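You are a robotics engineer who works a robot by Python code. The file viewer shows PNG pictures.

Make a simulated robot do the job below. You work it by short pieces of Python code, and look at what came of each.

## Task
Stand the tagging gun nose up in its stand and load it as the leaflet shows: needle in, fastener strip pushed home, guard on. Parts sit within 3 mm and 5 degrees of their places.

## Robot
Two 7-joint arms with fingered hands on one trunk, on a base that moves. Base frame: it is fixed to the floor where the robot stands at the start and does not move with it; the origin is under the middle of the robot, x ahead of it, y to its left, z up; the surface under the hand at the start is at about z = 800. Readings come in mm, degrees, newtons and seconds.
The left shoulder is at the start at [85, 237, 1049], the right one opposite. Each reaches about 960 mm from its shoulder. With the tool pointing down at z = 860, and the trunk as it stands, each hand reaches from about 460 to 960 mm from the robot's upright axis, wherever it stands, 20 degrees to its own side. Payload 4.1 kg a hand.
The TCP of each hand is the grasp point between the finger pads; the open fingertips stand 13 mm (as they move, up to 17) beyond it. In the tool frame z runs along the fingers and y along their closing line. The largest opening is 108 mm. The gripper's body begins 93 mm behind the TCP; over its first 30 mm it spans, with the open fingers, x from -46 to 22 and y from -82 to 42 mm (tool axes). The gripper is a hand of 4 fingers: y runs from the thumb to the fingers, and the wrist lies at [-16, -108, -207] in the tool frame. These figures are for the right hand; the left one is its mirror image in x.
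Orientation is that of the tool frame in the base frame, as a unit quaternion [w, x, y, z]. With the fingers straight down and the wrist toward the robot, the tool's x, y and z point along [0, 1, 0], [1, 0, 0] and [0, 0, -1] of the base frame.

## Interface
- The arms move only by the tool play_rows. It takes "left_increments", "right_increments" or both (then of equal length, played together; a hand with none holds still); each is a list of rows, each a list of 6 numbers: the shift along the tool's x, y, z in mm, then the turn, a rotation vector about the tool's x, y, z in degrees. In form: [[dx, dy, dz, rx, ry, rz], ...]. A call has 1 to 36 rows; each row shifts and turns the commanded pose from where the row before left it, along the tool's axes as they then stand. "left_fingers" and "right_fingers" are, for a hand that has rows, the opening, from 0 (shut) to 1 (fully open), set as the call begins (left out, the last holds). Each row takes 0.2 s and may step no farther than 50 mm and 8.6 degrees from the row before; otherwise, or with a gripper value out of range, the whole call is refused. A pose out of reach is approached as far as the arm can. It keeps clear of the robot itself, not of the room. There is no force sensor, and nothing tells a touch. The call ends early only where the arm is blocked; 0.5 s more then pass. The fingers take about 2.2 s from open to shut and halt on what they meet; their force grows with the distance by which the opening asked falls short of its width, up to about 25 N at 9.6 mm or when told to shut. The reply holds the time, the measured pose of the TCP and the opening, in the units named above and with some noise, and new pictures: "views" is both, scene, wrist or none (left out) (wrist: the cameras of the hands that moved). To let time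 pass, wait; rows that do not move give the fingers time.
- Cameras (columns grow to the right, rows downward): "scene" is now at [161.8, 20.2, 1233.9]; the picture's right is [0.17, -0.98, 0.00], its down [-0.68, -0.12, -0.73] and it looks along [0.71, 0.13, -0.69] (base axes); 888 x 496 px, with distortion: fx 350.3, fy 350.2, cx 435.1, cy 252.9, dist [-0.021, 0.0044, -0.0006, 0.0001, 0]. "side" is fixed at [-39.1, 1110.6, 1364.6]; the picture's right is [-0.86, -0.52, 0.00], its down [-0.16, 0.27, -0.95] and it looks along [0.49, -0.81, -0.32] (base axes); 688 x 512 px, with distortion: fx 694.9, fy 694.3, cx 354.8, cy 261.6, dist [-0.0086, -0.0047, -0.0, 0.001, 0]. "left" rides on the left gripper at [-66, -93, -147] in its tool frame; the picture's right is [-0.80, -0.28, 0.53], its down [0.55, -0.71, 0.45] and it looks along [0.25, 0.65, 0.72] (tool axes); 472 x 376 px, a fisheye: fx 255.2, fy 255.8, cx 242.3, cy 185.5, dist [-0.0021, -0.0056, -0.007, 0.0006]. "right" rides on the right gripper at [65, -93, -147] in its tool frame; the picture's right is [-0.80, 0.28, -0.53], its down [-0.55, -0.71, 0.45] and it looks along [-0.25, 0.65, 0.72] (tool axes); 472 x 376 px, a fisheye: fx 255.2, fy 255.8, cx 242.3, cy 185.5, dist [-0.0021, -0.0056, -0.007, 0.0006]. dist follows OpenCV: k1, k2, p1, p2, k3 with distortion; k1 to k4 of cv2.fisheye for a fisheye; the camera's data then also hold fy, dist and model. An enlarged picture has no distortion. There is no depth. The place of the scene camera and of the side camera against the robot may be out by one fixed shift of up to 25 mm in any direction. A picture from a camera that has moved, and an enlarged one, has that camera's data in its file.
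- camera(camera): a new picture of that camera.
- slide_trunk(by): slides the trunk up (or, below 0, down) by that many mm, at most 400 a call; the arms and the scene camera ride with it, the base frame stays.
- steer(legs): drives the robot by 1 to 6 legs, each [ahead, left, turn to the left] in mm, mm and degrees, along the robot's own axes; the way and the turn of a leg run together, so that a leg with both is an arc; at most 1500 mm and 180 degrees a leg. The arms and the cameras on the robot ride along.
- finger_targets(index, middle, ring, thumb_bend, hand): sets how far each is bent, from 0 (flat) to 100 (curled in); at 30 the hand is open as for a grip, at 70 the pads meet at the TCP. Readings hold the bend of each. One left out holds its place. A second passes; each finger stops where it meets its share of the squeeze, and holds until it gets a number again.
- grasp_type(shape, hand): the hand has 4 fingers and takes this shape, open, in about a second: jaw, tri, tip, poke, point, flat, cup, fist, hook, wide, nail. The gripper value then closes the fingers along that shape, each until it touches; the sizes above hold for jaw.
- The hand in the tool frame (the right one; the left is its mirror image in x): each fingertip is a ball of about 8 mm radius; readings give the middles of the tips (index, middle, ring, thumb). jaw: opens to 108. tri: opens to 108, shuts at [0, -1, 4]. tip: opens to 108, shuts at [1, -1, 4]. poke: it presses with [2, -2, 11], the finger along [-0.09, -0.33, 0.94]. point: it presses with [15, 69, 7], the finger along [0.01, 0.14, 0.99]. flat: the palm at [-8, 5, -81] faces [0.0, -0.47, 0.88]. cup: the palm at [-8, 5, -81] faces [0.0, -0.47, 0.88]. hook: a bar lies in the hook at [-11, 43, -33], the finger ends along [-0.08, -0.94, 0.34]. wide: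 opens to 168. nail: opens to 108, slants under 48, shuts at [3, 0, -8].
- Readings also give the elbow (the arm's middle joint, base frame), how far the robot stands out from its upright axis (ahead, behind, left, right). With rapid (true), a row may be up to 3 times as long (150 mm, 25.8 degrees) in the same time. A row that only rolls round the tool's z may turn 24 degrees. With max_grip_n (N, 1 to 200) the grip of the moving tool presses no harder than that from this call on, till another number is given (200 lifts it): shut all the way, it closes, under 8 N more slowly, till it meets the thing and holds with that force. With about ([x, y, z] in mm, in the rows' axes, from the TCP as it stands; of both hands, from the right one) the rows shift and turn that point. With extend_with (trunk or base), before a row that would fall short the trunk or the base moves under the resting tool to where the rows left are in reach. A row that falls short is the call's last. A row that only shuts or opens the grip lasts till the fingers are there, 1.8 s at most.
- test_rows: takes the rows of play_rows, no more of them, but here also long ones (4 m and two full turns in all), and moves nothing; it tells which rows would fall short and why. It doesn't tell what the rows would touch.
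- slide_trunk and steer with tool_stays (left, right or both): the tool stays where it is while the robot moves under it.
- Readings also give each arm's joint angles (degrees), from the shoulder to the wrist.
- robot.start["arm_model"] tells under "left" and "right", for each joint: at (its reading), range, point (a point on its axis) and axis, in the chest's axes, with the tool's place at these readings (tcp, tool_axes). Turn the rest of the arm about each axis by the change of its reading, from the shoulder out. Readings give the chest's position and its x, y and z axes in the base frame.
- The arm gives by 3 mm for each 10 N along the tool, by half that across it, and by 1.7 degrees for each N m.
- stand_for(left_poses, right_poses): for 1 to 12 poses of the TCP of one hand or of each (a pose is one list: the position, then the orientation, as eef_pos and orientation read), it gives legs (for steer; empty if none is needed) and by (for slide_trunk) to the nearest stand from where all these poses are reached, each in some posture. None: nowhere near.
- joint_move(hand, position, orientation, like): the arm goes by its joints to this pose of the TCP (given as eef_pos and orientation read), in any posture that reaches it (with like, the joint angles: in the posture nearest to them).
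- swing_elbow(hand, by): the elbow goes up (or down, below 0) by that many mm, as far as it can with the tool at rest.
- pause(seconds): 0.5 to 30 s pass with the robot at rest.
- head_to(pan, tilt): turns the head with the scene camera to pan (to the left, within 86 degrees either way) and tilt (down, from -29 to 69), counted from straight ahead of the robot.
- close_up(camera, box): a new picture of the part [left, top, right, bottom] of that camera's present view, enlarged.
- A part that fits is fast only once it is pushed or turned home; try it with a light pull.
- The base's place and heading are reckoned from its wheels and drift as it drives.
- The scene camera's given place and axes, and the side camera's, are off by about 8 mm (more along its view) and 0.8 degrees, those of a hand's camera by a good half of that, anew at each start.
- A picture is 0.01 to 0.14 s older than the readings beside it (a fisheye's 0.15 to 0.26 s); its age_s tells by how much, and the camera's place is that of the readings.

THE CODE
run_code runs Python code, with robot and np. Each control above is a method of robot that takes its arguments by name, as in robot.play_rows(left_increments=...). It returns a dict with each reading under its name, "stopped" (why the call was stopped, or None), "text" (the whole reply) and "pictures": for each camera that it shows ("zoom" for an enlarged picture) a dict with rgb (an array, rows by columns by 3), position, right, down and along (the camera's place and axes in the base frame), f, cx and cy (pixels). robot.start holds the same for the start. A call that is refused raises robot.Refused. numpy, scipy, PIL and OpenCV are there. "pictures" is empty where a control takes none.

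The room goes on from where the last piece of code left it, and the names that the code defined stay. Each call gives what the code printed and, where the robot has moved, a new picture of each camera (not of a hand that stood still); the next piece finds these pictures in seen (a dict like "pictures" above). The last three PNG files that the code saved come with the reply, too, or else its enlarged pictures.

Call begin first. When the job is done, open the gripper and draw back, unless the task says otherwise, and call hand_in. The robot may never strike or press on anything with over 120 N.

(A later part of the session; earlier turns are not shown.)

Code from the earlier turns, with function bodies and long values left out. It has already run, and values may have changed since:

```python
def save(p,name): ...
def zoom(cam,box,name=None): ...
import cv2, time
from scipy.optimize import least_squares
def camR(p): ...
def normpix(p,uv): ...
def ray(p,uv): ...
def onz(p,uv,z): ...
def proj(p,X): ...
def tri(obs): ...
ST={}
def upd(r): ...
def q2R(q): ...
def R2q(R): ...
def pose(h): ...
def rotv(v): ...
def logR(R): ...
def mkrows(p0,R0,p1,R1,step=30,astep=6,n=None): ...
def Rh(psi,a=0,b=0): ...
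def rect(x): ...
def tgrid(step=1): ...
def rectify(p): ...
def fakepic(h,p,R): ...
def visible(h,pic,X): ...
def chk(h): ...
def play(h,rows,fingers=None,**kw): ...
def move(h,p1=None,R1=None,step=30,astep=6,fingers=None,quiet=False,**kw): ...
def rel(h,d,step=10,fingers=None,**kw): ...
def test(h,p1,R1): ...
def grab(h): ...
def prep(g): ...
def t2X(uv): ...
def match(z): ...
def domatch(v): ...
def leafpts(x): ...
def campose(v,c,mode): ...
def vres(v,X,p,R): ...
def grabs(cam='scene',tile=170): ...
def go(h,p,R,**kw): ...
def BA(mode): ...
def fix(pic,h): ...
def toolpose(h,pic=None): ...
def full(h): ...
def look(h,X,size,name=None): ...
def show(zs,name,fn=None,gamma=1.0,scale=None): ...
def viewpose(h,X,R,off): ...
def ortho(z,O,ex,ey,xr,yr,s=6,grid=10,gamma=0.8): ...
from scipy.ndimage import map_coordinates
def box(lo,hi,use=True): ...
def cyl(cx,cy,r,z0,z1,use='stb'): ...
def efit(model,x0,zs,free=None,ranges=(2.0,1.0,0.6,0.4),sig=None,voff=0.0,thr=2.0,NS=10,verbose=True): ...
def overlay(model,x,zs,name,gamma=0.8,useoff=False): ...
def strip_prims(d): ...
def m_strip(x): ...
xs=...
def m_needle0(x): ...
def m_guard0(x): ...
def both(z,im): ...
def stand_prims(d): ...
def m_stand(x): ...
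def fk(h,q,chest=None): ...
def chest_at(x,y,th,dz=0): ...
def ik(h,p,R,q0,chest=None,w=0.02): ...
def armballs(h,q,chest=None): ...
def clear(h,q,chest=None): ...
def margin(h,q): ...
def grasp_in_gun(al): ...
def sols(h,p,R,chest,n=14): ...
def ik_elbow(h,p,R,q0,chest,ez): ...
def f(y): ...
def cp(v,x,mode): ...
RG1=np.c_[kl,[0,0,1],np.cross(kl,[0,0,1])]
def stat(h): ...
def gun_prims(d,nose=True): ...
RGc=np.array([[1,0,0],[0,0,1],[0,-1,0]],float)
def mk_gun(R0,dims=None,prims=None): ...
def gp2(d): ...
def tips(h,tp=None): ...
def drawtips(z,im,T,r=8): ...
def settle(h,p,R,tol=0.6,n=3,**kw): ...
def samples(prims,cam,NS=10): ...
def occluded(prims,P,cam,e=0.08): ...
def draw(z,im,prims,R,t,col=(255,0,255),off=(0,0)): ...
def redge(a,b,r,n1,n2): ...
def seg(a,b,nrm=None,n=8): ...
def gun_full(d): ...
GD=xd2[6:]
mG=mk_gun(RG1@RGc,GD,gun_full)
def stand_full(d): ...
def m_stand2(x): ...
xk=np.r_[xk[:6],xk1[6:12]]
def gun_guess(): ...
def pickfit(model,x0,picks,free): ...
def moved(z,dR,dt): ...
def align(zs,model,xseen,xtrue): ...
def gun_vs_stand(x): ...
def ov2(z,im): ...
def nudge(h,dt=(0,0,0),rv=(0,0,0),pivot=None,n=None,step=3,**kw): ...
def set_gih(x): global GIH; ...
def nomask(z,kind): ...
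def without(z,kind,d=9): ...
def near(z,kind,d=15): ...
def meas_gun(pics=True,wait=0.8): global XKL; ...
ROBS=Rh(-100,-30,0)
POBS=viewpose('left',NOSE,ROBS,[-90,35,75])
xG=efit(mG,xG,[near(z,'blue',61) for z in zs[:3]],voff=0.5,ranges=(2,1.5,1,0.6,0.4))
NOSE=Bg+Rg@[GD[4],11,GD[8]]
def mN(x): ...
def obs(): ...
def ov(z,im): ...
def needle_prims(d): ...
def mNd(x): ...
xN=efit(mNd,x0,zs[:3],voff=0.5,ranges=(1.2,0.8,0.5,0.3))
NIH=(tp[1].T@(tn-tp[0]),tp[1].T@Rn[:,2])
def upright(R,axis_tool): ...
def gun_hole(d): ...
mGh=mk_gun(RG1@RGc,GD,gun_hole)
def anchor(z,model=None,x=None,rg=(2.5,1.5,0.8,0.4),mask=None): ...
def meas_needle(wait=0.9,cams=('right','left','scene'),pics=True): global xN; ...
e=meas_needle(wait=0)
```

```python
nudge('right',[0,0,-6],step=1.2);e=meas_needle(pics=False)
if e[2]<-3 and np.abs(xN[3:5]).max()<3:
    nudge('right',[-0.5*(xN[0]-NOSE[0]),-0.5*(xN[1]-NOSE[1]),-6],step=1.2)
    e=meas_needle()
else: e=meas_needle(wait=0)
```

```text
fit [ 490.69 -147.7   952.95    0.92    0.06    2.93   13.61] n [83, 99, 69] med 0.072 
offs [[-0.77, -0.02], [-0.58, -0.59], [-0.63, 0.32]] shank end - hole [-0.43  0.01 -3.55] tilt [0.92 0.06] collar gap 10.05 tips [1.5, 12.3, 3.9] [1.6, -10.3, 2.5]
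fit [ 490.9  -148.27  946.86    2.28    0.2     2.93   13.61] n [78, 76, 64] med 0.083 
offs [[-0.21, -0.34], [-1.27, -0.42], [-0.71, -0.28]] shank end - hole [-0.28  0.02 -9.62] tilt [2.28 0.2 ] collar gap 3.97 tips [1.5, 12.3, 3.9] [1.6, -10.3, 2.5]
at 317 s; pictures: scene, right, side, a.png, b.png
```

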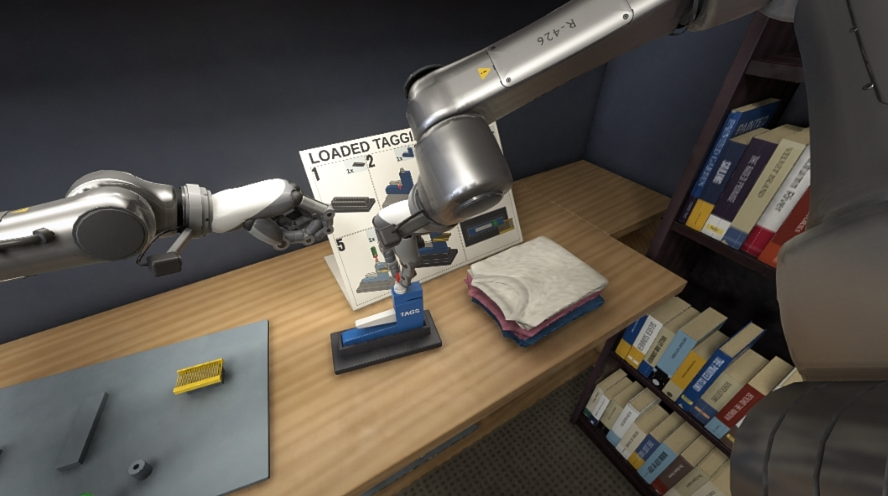

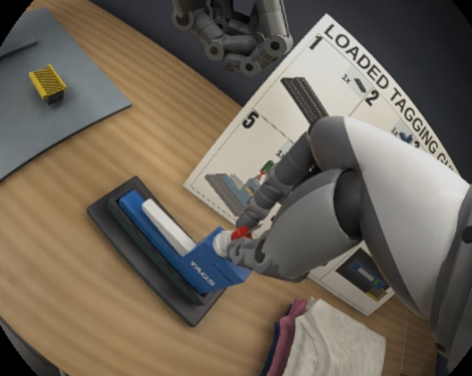

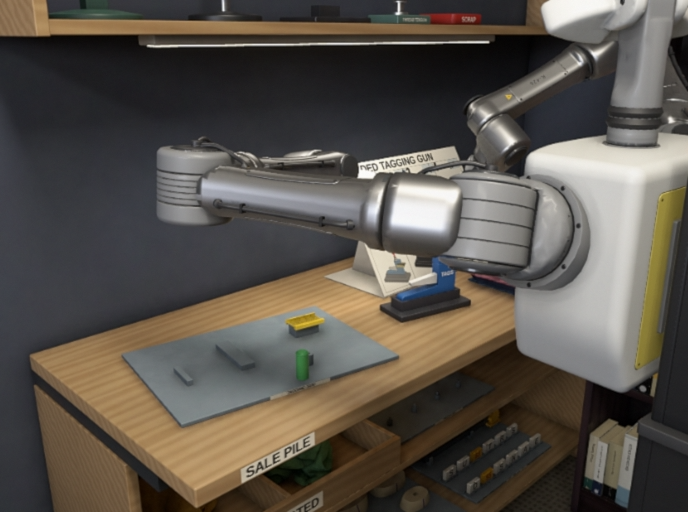

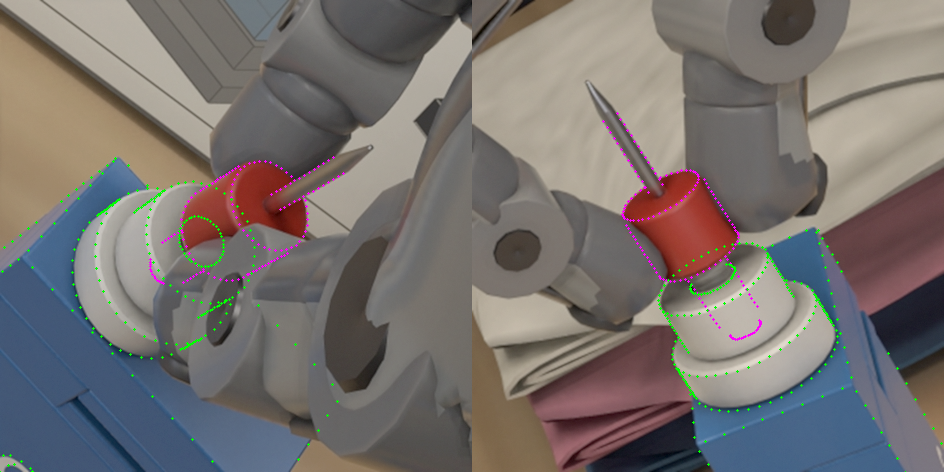

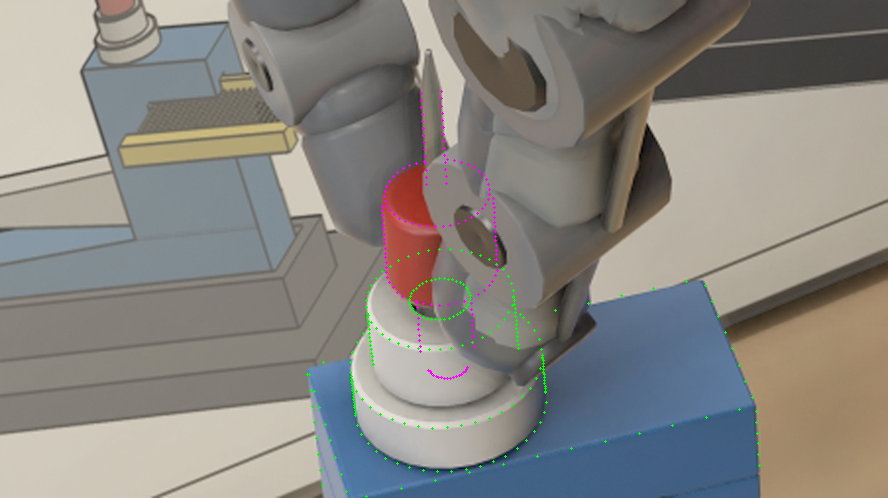

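```python
nudge('right',[0.1,0.8,-5],step=1.2);e=meas_needle(pics=False);print(pose('right')[0])
nudge('right',[0,0,-1.8],step=1);e=meas_needle();print(pose('right')[0])
```

```text
fit [ 491.   -146.96  942.9     0.94    1.05    2.93   13.61] n [74, 85, 77] med 0.091 
offs [[-1.17, -0.79], [-1.08, -0.46], [-0.72, -0.27]] shank end - hole [ -0.55   0.76 -13.59] tilt [0.94 1.05] collar gap 0.01 tips [1.5, 11.5, 4.2] [1.6, -10.3, 2.5]
[ 489.  -147.6  940. ]
fit [ 491.04 -147.3   942.81   -0.54   -0.45    2.93   13.61] n [78, 85, 70] med 0.078 
offs [[-0.79, 0.16], [-0.45, -0.11], [-0.64, 0.12]] shank end - hole [  0.15  -0.21 -13.69] tilt [-0.54 -0.45] collar gap -0.09 tips [1.5, 11.5, 4.2] [1.6, -10.3, 2.5]
[ 489.7 -148.2  938.9]
at 321 s; pictures: scene, right, side, a.png, b.png
```

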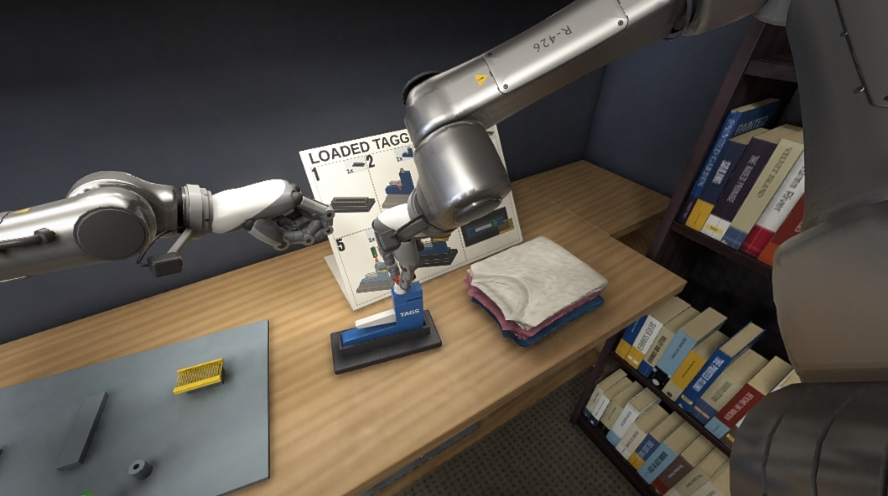

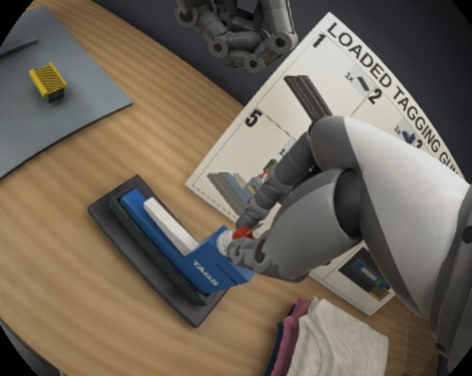

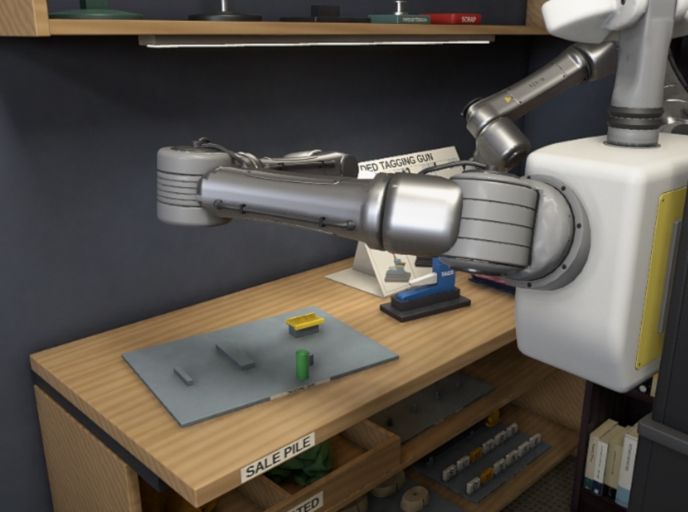

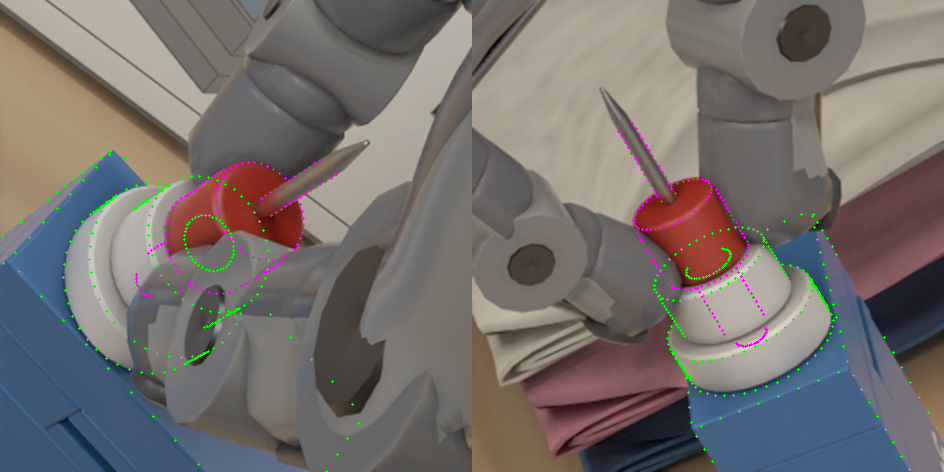

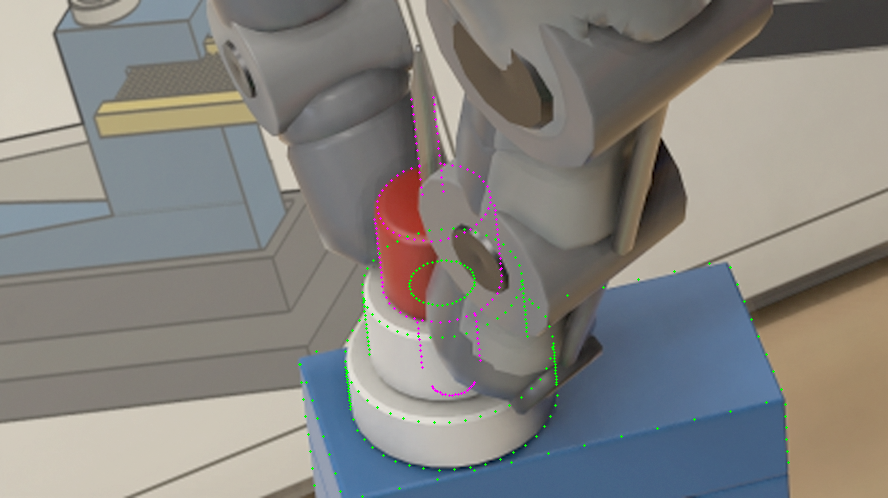

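```python
nudge('right',[0,0,3],step=1);e=meas_needle(pics=False);print(pose('right')[0])
nudge('right',[0,0,2],step=1);e=meas_needle();print(pose('right')[0])
```

```text
fit [ 491.07 -147.1   943.26   -0.21    0.37    2.93   13.61] n [81, 81, 69] med 0.064 
offs [[-0.36, 0.3], [-0.35, -0.42], [-1.07, -0.28]] shank end - hole [ -0.19   0.12 -13.24] tilt [-0.21  0.37] collar gap 0.36 tips [1.5, 11.5, 4.2] [0.7, -11.8, 2.2]
[ 489.7 -148.7  941.5]
fit [ 491.06 -146.99  943.2    -0.65    0.26    2.93   13.61] n [81, 84, 67] med 0.08 
offs [[0.96, -1.58], [-1.64, -1.37], [-1.21, -1.87]] shank end - hole [ -0.14   0.05 -13.3 ] tilt [-0.65  0.26] collar gap 0.3 tips [1.5, 11.5, 4.2] [1.2, -10.4, 3.4]
[ 490.4 -148.   943.6]
at 325 s; pictures: scene, right, side, a.png, b.png
```

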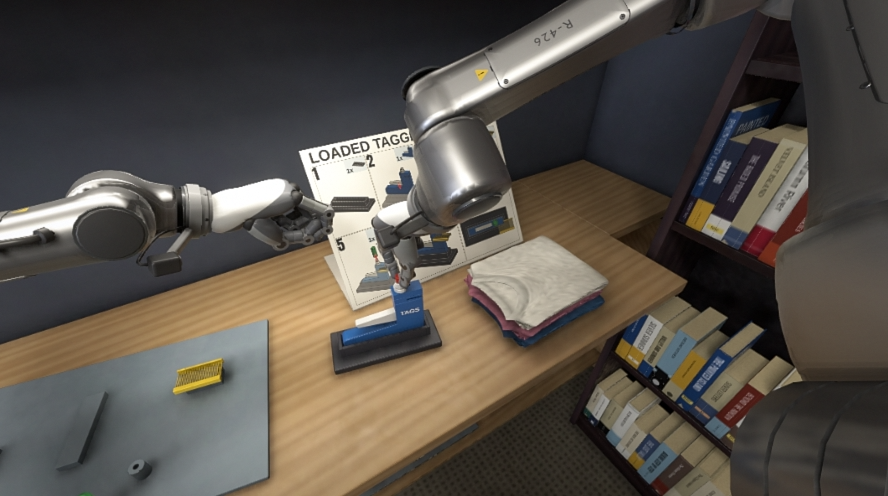

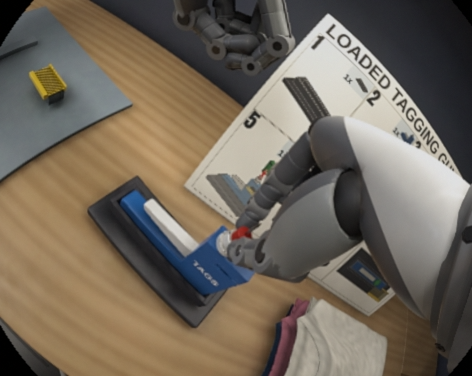

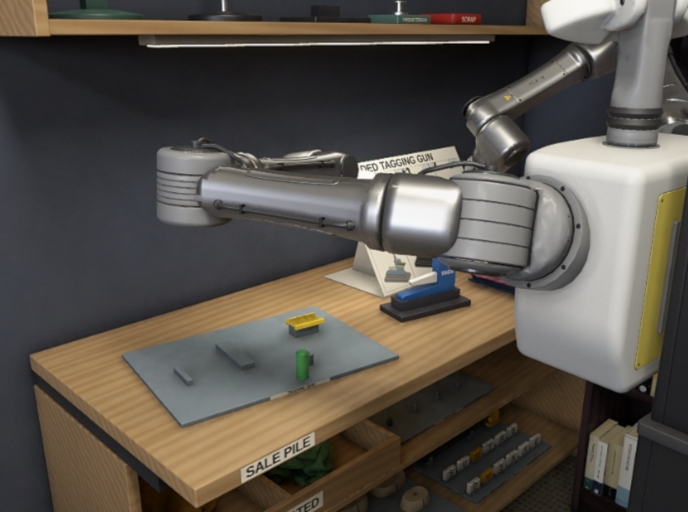

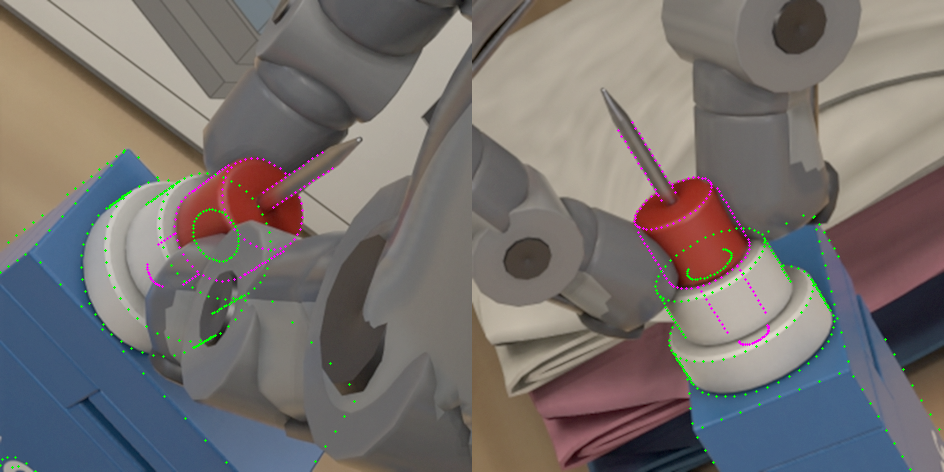

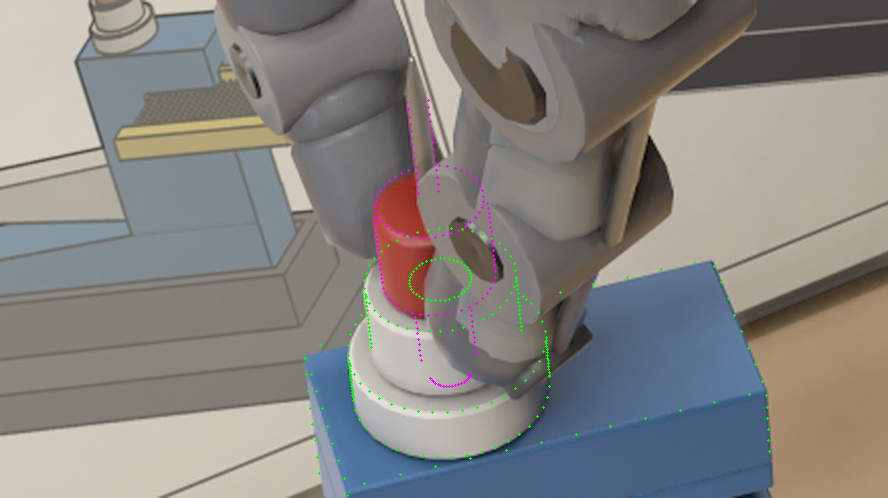

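```python
def stand_off():
    z=look('scene',xk[:3],230);return anchor(z,m_stand2,xk,mask=without(z,'blue'))[1]
print('stand offset pulled',stand_off())
nudge('right',[0,0,-3.5],step=1);e=meas_needle(pics=False);print('stand offset pressed',stand_off())
play('right',[[0]*6]*5,fingers=0.3);upd(robot.pause(seconds=0.5));print(ST['right_fingertips'])
nudge('right',[0,0,50],step=8);upd(robot.pause(seconds=0.8));print('stand offset free',stand_off())
c=NOSE-[0,0,10]
zs=[look('scene',c,150),look('left',c,110),look('right',c,110)]
xG=efit(mG,xG,[near(z,'blue',61) for z in zs],voff=0.5,ranges=(2,1.5,1,0.6,0.4));gun_vs_stand(xG)
show(zs[:2],'a.png',gamma=0.8)
```

```text
stand offset pulled [-0.37  0.37]
fit [ 491.02 -147.24  943.1    -0.19   -0.28    2.93   13.61] n [74, 84, 72] med 0.081 
offs [[-1.2, 1.21], [-0.04, -0.24], [-0.56, 0.27]] shank end - hole [  0.05  -0.01 -13.4 ] tilt [-0.19 -0.28] collar gap 0.2 tips [1.5, 11.5, 4.2] [1.0, -12.4, 3.4]
stand offset pressed [-0.24  0.23]
[[0.7, 23.5, 4.7], [-8.7, -3.8, -51.7], [-26.2, -7.8, -60.2], [-2.7, -24.8, 3.1]]
stand offset free [-0.3   0.26]
fit [ 466.42 -170.56  916.08    0.21    0.21    0.06] n [217, 156, 251] med 0.08 ('off', [[-0.69, 0.2], [-0.63, 0.11], [-0.63, 0.99]])
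bottom ends / top in stand frame [[-68.07, -0.68, -20.53], [67.73, -0.54, -20.74], [67.88, -0.03, 81.26]] rot [-0.28  0.09  0.06]
at 333 s; pictures: scene, right, side, a.png
```

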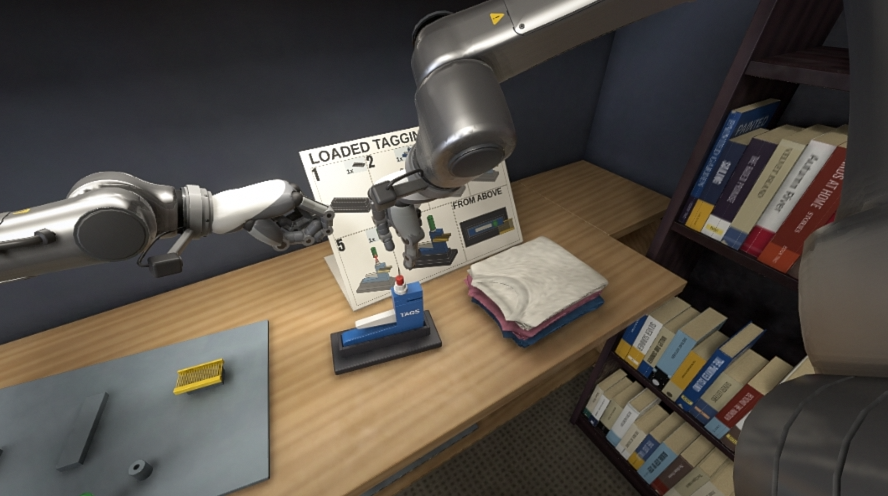

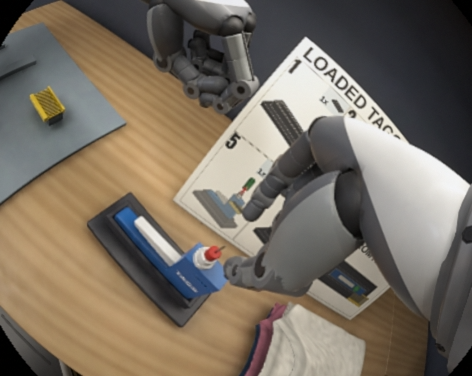

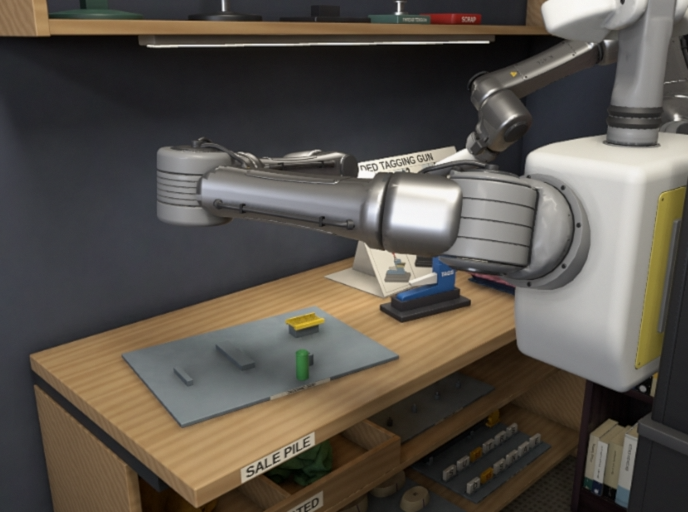

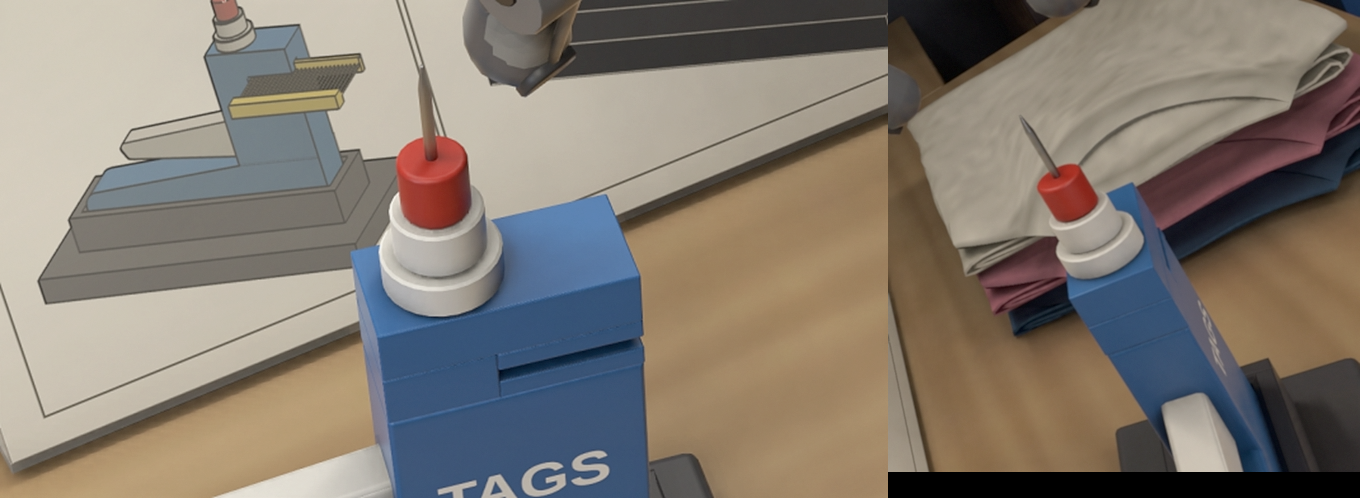

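```python
go('left',POBS+[20,150,30],ROBS);go('left',[760,350,1000],Rh(-85,-10,0));stat('left')
p,R=pose('right');go('right',p+[0,0,30],R)
upd(robot.grasp_type(shape='tri',hand='right'))
_,Rs,ts=m_strip(xs);RS=np.c_[-Rs[:,0],Rs[:,1],-Rs[:,2]];RS=Rh(np.degrees(np.arctan2(RS[1,1],RS[0,1])))
PS=ts+Rs@[47,-16.5,3.5];print(PS)
go('right',[600,80,1020],RS,fingers=0.5);stat('right')
go('right',PS+[0,0,22],RS,step=15);stat('right')
upd(robot.head_to(pan=8,tilt=42));upd(robot.pause(seconds=1))
c=ts+Rs@[33,-17,4]
zs=[look('right',c,90),look('left',c,100),look('side',c,140),look('scene',c,140)]
xs=efit(m_strip,xs,[near(z,'yellow',9) for z in zs],free=[0,1,2,5],voff=0.5,ranges=(2,1,0.6,0.4))
_,Rs,ts=m_strip(xs);TT=tips('right')[[0,1,3]];print((TT-ts)@Rs,ST['right_fingertips'])
def ov(z,im): drawtips(z,im,TT,7.5);draw(z,im,*m_strip(xs))
show(zs[:2],'a.png',ov,0.7);show(zs[2:],'b.png',ov,0.7)
```

```text
left at [ 611.7   53.9 1008.5] err [ 0.08 -0.53 -0.79] ang [-0.61  0.02 -0.32] w 0.0 elbow [544.9, 569.9, 1140.3]
left at [ 759.9  351.5 1004.6] err [-0.1  1.5  4.6] ang [ 0.23 -0.01  0.07] w 0.0 elbow [465.5, 671.0, 1189.4]
left [ 65.  86. -54.  97. 130. -61. -46.] elbow [465.5, 671.0, 1189.4] {'table': 304, 'shelf': 58, 'wall': 213, 'book': 1028}
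right at [ 489.4 -149.5 1019.5] err [-1.9 -2.  -0.1] ang [0. 0. 0.] w 33.0 elbow [154.7, -363.2, 1363.0]
[631.77 119.76 836.83]
right at [ 598.9   81.4 1018.5] err [-1.1  1.4 -1.5] ang [-0.19 -0.12  0.21] w 54.5 elbow [352.7, -146.4, 1388.8]
right [ 127.   32. -104.   98.  -92.   66.  -81.] elbow [352.7, -146.4, 1388.8] {'table': 336, 'shelf': 72, 'wall': 312, 'book': 422}
right at [632.1 121.4 858.4] err [ 0.33  1.64 -0.43] ang [-0.19 -0.12  0.21] w 54.5 elbow [418.1, -78.0, 1287.5]
right [ 115.   15. -110.   89. -104.   60.  -69.] elbow [418.1, -78.0, 1287.5] {'table': 177, 'shelf': 113, 'wall': 289, 'book': 473}
fit [ 665.02  155.52  834.55    0.36   -0.07 -114.31   62.14    3.02    8.92   35.49    6.26    7.32] n [124, 153, 153, 125] med 0.12 ('off', [[-0.91, 0.11], [-1.3, 0.04], [-1.63, 0.66], [-0.44, -0.13]])
[[ 35.56  20.14  20.41]
 [ 55.35  20.53  21.08]
 [ 47.59 -49.77  21.93]] [[9.3, 34.7, 4.3], [-10.5, 35.1, 3.7], [-26.2, -7.8, -60.2], [-2.8, -35.2, 2.9]]
at 349 s; pictures: scene, right, left, side, a.png, b.png
```

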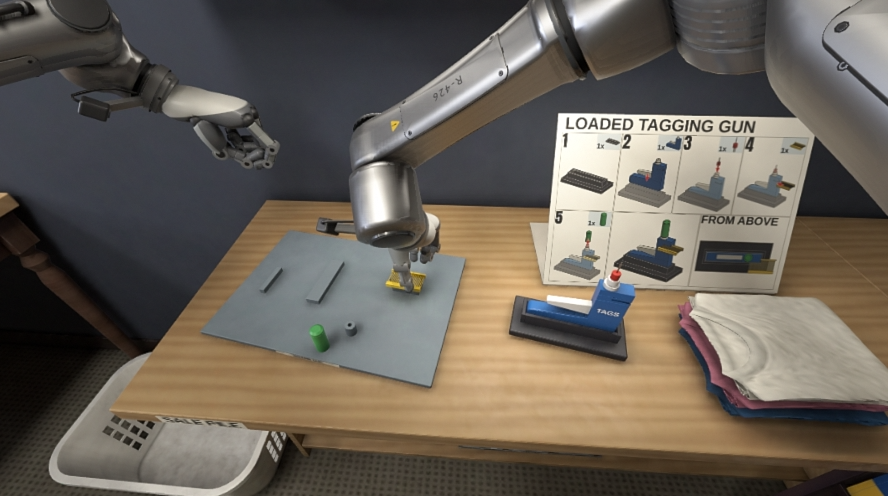

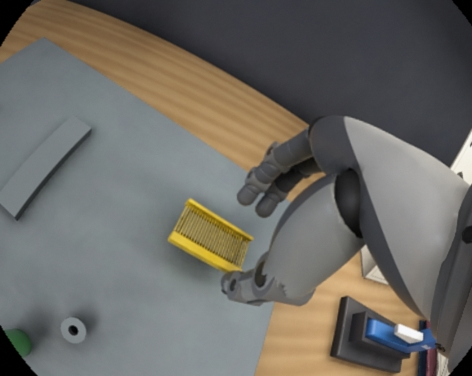

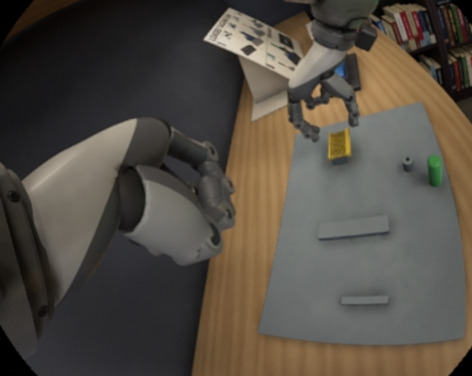

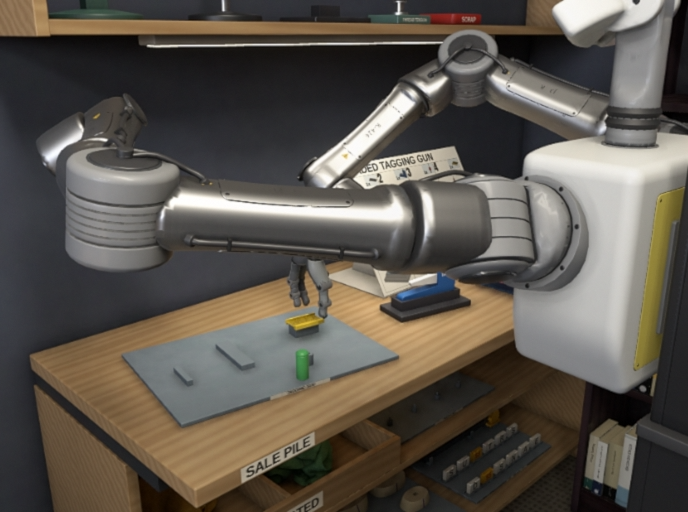

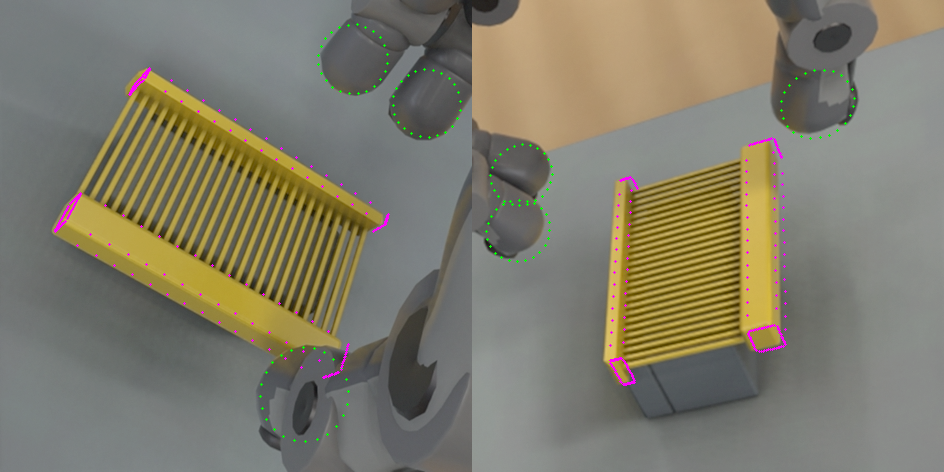

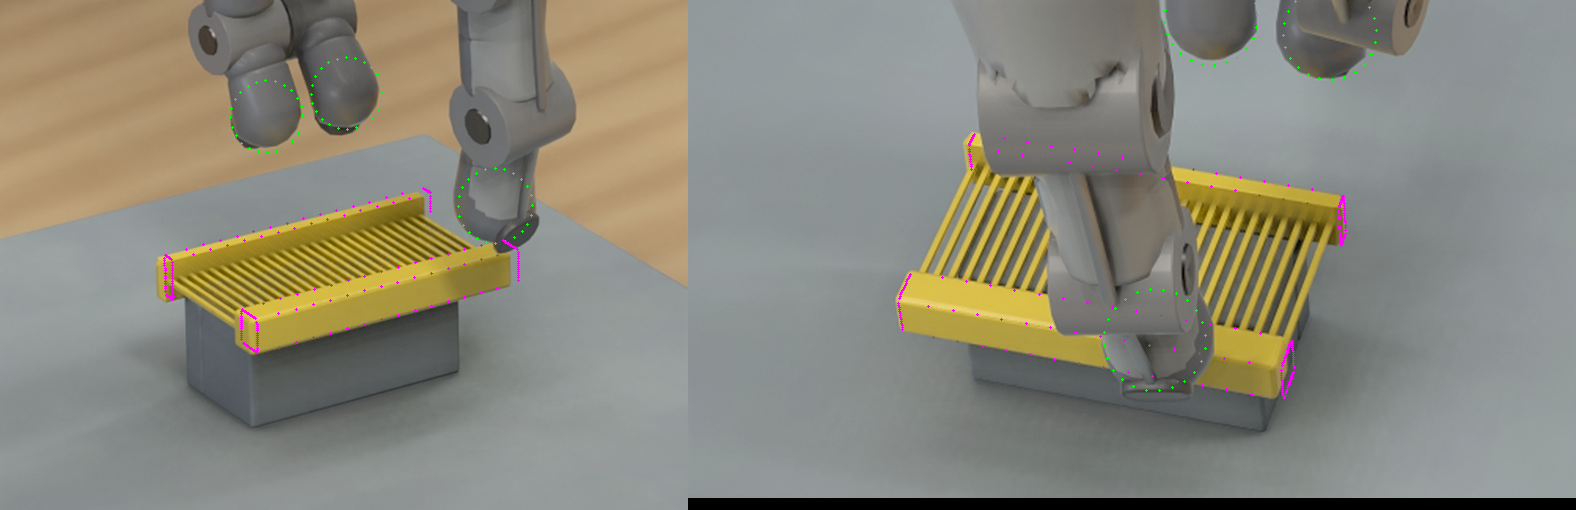

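```python
def efit(model,x0,zs,free=None,ranges=(2.0,1.0,0.6,0.4),sig=None,voff=0.0,thr=2.0,NS=10,verbose=True):
    x=np.array(x0,float);free=list(range(len(x))) if free is None else list(free);off=np.zeros((len(zs),2));xp=x.copy()
    sig=np.full(len(x),10.) if sig is None else np.array(sig,float)
    ims=[cv2.GaussianBlur((255*(z['rgb']/255.)**0.7).astype(np.float32),(0,0),1.0) for z in zs]
    for rg in ranges:
        prims,R,t=model(x);M=[]
        for k,z in enumerate(zs):
            cam=R.T@(z['position']-t);P,D,ID=samples(prims,cam,NS);ok=~occluded(prims,P,cam)
            W=P@R.T+t;u=proj(z,W);du=proj(z,W+0.1*D@R.T)-u;L=np.linalg.norm(du,axis=1);n=np.c_[-du[:,1],du[:,0]]/np.maximum(L,1e-9)[:,None]
            sc=z['f']/((W.mean(0)-z['position'])@z['along']);u=u+off[k]*sc;rp=max(2,rg*sc);s=np.arange(-np.ceil(rp)-1,np.ceil(rp)+1.1,0.5)
            Hh,Ww=ims[k].shape[:2];ok&=(u[:,0]>4)&(u[:,1]>4)&(u[:,0]<Ww-5)&(u[:,1]<Hh-5)&(L>0.02*sc)
            if 'mask' in z: ok[ok]&=z['mask'][u[ok,1].astype(int),u[ok,0].astype(int)]>0
            i=np.where(ok)[0]
            if len(i)==0: M.append((i,u[i],n[i],sc));continue
            pr=0
            for w in(-1.5,0,1.5):
                q=u[i,None]+s[None,:,None]*n[i,None]+w*np.c_[n[i,1],-n[i,0]][:,None]
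                pr=pr+np.stack([map_coordinates(ims[k][...,c],[q[...,1],q[...,0]],order=1,mode='nearest') for c in range(3)],-1)/3
            g=np.linalg.norm(pr[:,2:]-pr[:,:-2],axis=2);ss=s[1:-1];gw=g*np.exp(-0.5*(ss/(rp*1.0))**2)
            pk=(g[:,1:-1]>=g[:,2:])&(g[:,1:-1]>=g[:,:-2]);j=(gw[:,1:-1]*pk).argmax(1)+1;a=np.arange(len(i))
            good=pk[a,j-1]&(g[a,j]>thr);den=g[a,j-1]-2*g[a,j]+g[a,j+1];sub=ss[j]+0.25*(g[a,j-1]-g[a,j+1])/np.where(np.abs(den)>1e-6,den,-1)
            M.append((i[good],(u[i]+sub[:,None]*n[i])[good],n[i][good],sc))
        cs=max(0.12,rg/3)
        def f(y):
            xx=x.copy();xx[free]=y[:len(free)];o=y[len(free):].reshape(-1,2) if voff else off;prims,R,t=model(xx);out=[np.zeros(0)]
            for k,z in enumerate(zs):
                i,q,n,sc=M[k]
                if len(i)==0: continue
                P=samples(prims,R.T@(z['position']-t),NS)[0][i];out.append((((proj(z,P@R.T+t)-q)/sc+o[k])*n).sum(1))
            r=np.concatenate(out);f.r=r;out=[np.sign(r)*cs*np.sqrt(np.log1p((r/cs)**2))/0.35,(xx-xp)[free]/sig[free]]
            if voff: out.append(o.ravel()/voff)
            return np.concatenate(out)
        y0=np.r_[x[free],off.ravel()] if voff else x[free]
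        s=least_squares(lambda d:f(y0+d-1),np.ones(len(y0)),method='lm',diff_step=1e-4,xtol=1e-4,ftol=1e-5);y=y0+s.x-1;f(y)
        x[free]=y[:len(free)]
        if voff: off=y[len(free):].reshape(-1,2)
    if verbose: print('fit',x,'n',[len(m[0]) for m in M],'med',round(float(np.median(np.abs(f.r))),3),('off',off.round(2).tolist()) if voff else '')
    efit.off=[off[k]*M[k][3] for k in range(len(zs))]
    return x
xs=efit(m_strip,xs,[near(z,'yellow',9) for z in zs],free=[0,1,2,5],voff=0.5,ranges=(2,1,0.6,0.4))
_,Rs,ts=m_strip(xs);T_=(TT-ts)@Rs;print(T_)
d=np.array([37.7-T_[0,0],-17-((T_[0,1]+T_[1,1])/2+T_[2,1])/2,0.2-T_[:,2].mean()]);print(d)
nudge('right',Rs@d,step=4,fingers=0.45);upd(robot.pause(seconds=1))
TT=tips('right')[[0,1,3]];print((TT-ts)@Rs,ST['right_fingertips'])
c=ts+Rs@[40,-17,0]
zs=[look('right',c,90),look('left',c,100),look('side',c,140),look('scene',c,140)]
show(zs[:2],'a.png',ov,0.7);show(zs[2:],'b.png',ov,0.7)
```

```text
fit [ 665.67  155.91  834.31    0.36   -0.07 -114.28   62.14    3.02    8.92   35.49    6.26    7.32] n [124, 156, 154, 128] med 0.137 ('off', [[-0.43, 0.67], [-0.87, -0.65], [-0.81, 0.43], [-0.04, 0.12]])
[[ 36.19  19.69  20.66]
 [ 55.99  20.07  21.33]
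 [ 48.19 -50.22  22.17]]
[  1.51  -1.83 -21.19]
[[ 37.04  15.37  -0.41]
 [ 56.24  15.18  -1.7 ]
 [ 47.88 -49.37   1.4 ]] [[8.5, 32.4, 4.3], [-10.7, 32.3, 5.6], [-26.2, -7.8, -60.2], [-2.6, -32.3, 2.7]]
at 351 s; pictures: scene, right, side, a.png, b.png
```

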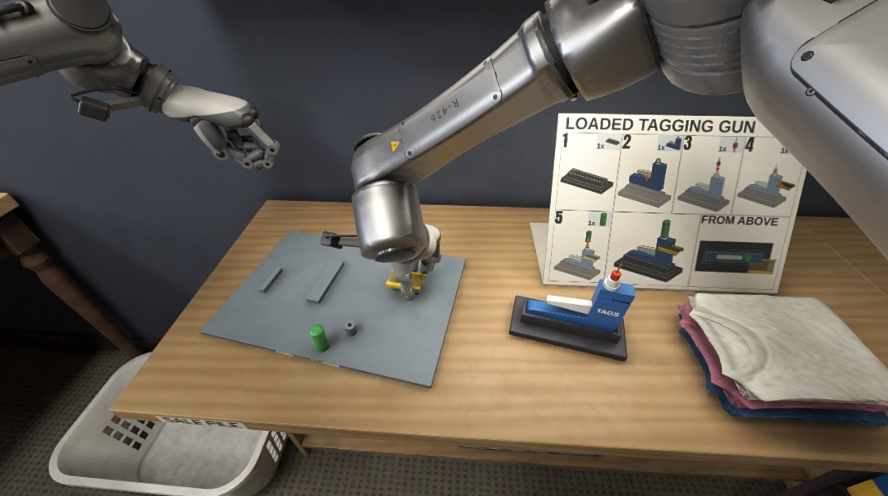

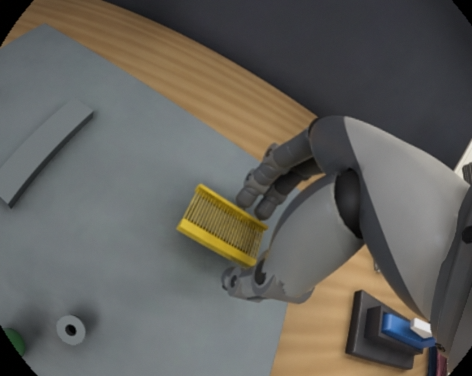

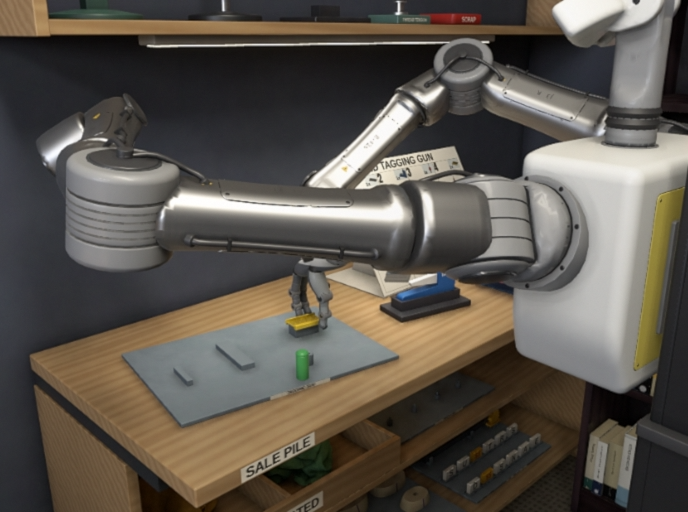

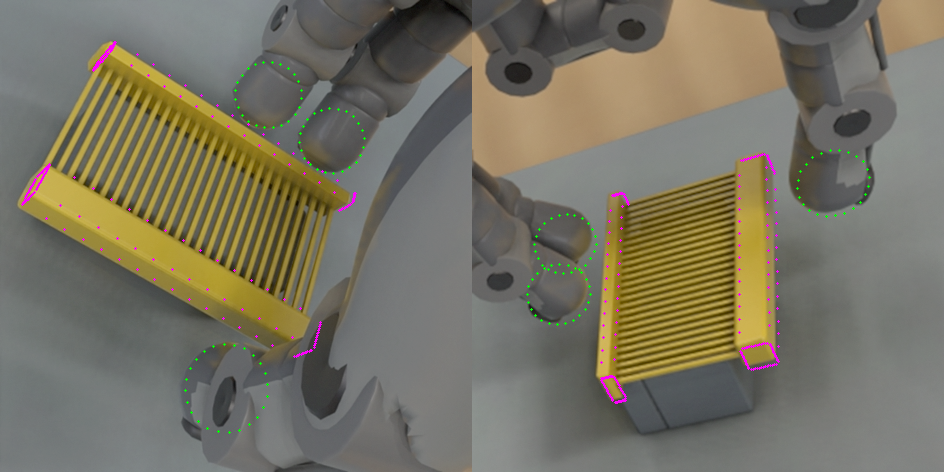

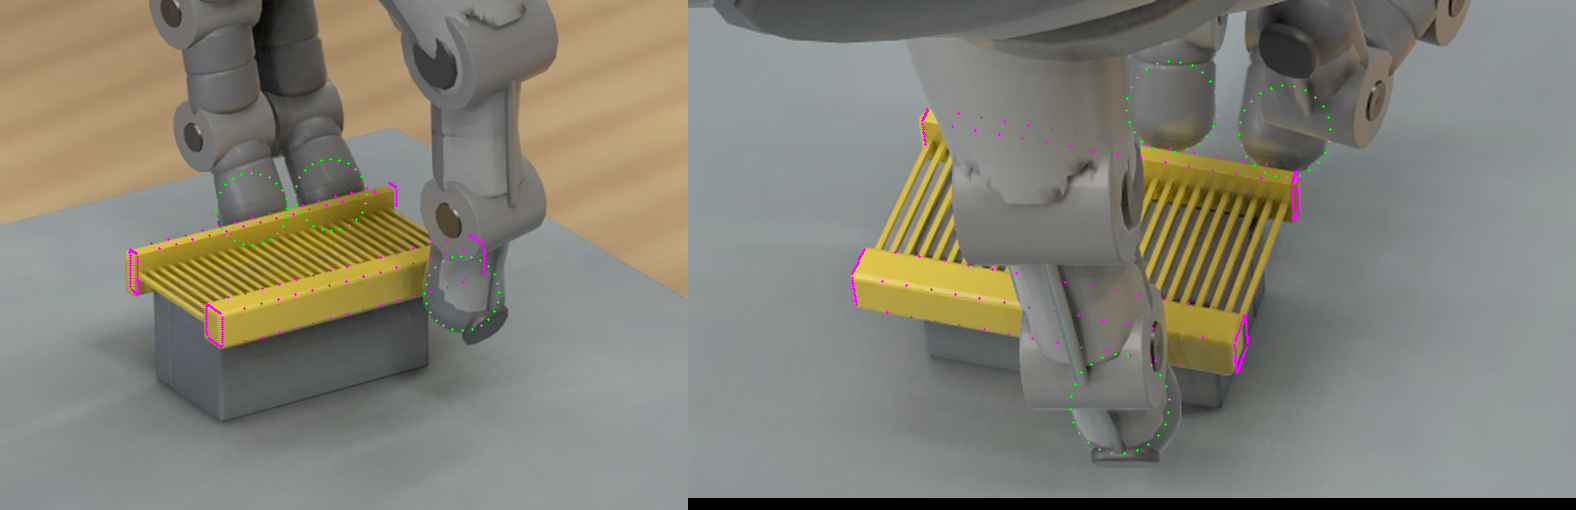

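```python
play('right',[[0]*6]*10,fingers=0,max_grip_n=7);upd(robot.pause(seconds=1))
TT=tips('right')[[0,1,3]];print((TT-ts)@Rs,ST['right_grip_width'],ST['right_fingertips'])
nudge('right',[0,0,12],step=2);nudge('right',[0,0,30],step=6);upd(robot.pause(seconds=1));print(ST['right_grip_width'],ST['right_fingertips'])
c=ts+Rs@[35,-17,42]
zs=[look('right',c,90),look('left',c,100),look('side',c,140),look('scene',c,140)]
x0=xs.copy();x0[2]+=42
xS=efit(m_strip,x0,[near(z,'yellow',7) for z in zs],free=range(6),voff=0.5,ranges=(3,2,1,0.6,0.4))
overlay(m_strip,xS,zs[:2],'a.png',0.7,False);overlay(m_strip,xS,zs[2:],'b.png',0.7,False)
```

```text
[[ 35.51   6.98  -0.39]
 [ 54.91   6.49  -0.58]
 [ 46.9  -41.57   1.37]] 34.0 [[10.0, 24.0, 4.3], [-9.4, 23.6, 4.5], [-28.5, -3.1, -71.1], [-1.6, -24.5, 2.7]]
34.0 [[10.0, 24.0, 4.3], [-9.4, 23.6, 4.5], [-28.5, -3.1, -71.1], [-1.6, -24.5, 2.7]]
fit [ 665.95  157.03  876.27   -0.43   -0.14 -114.38   62.14    3.02    8.92   35.49    6.26    7.32] n [112, 144, 133, 121] med 0.122 ('off', [[-0.29, 0.92], [-1.19, -0.39], [-0.6, 0.51], [0.45, 0.14]])
at 359 s; pictures: scene, right, side, a.png, b.png
```

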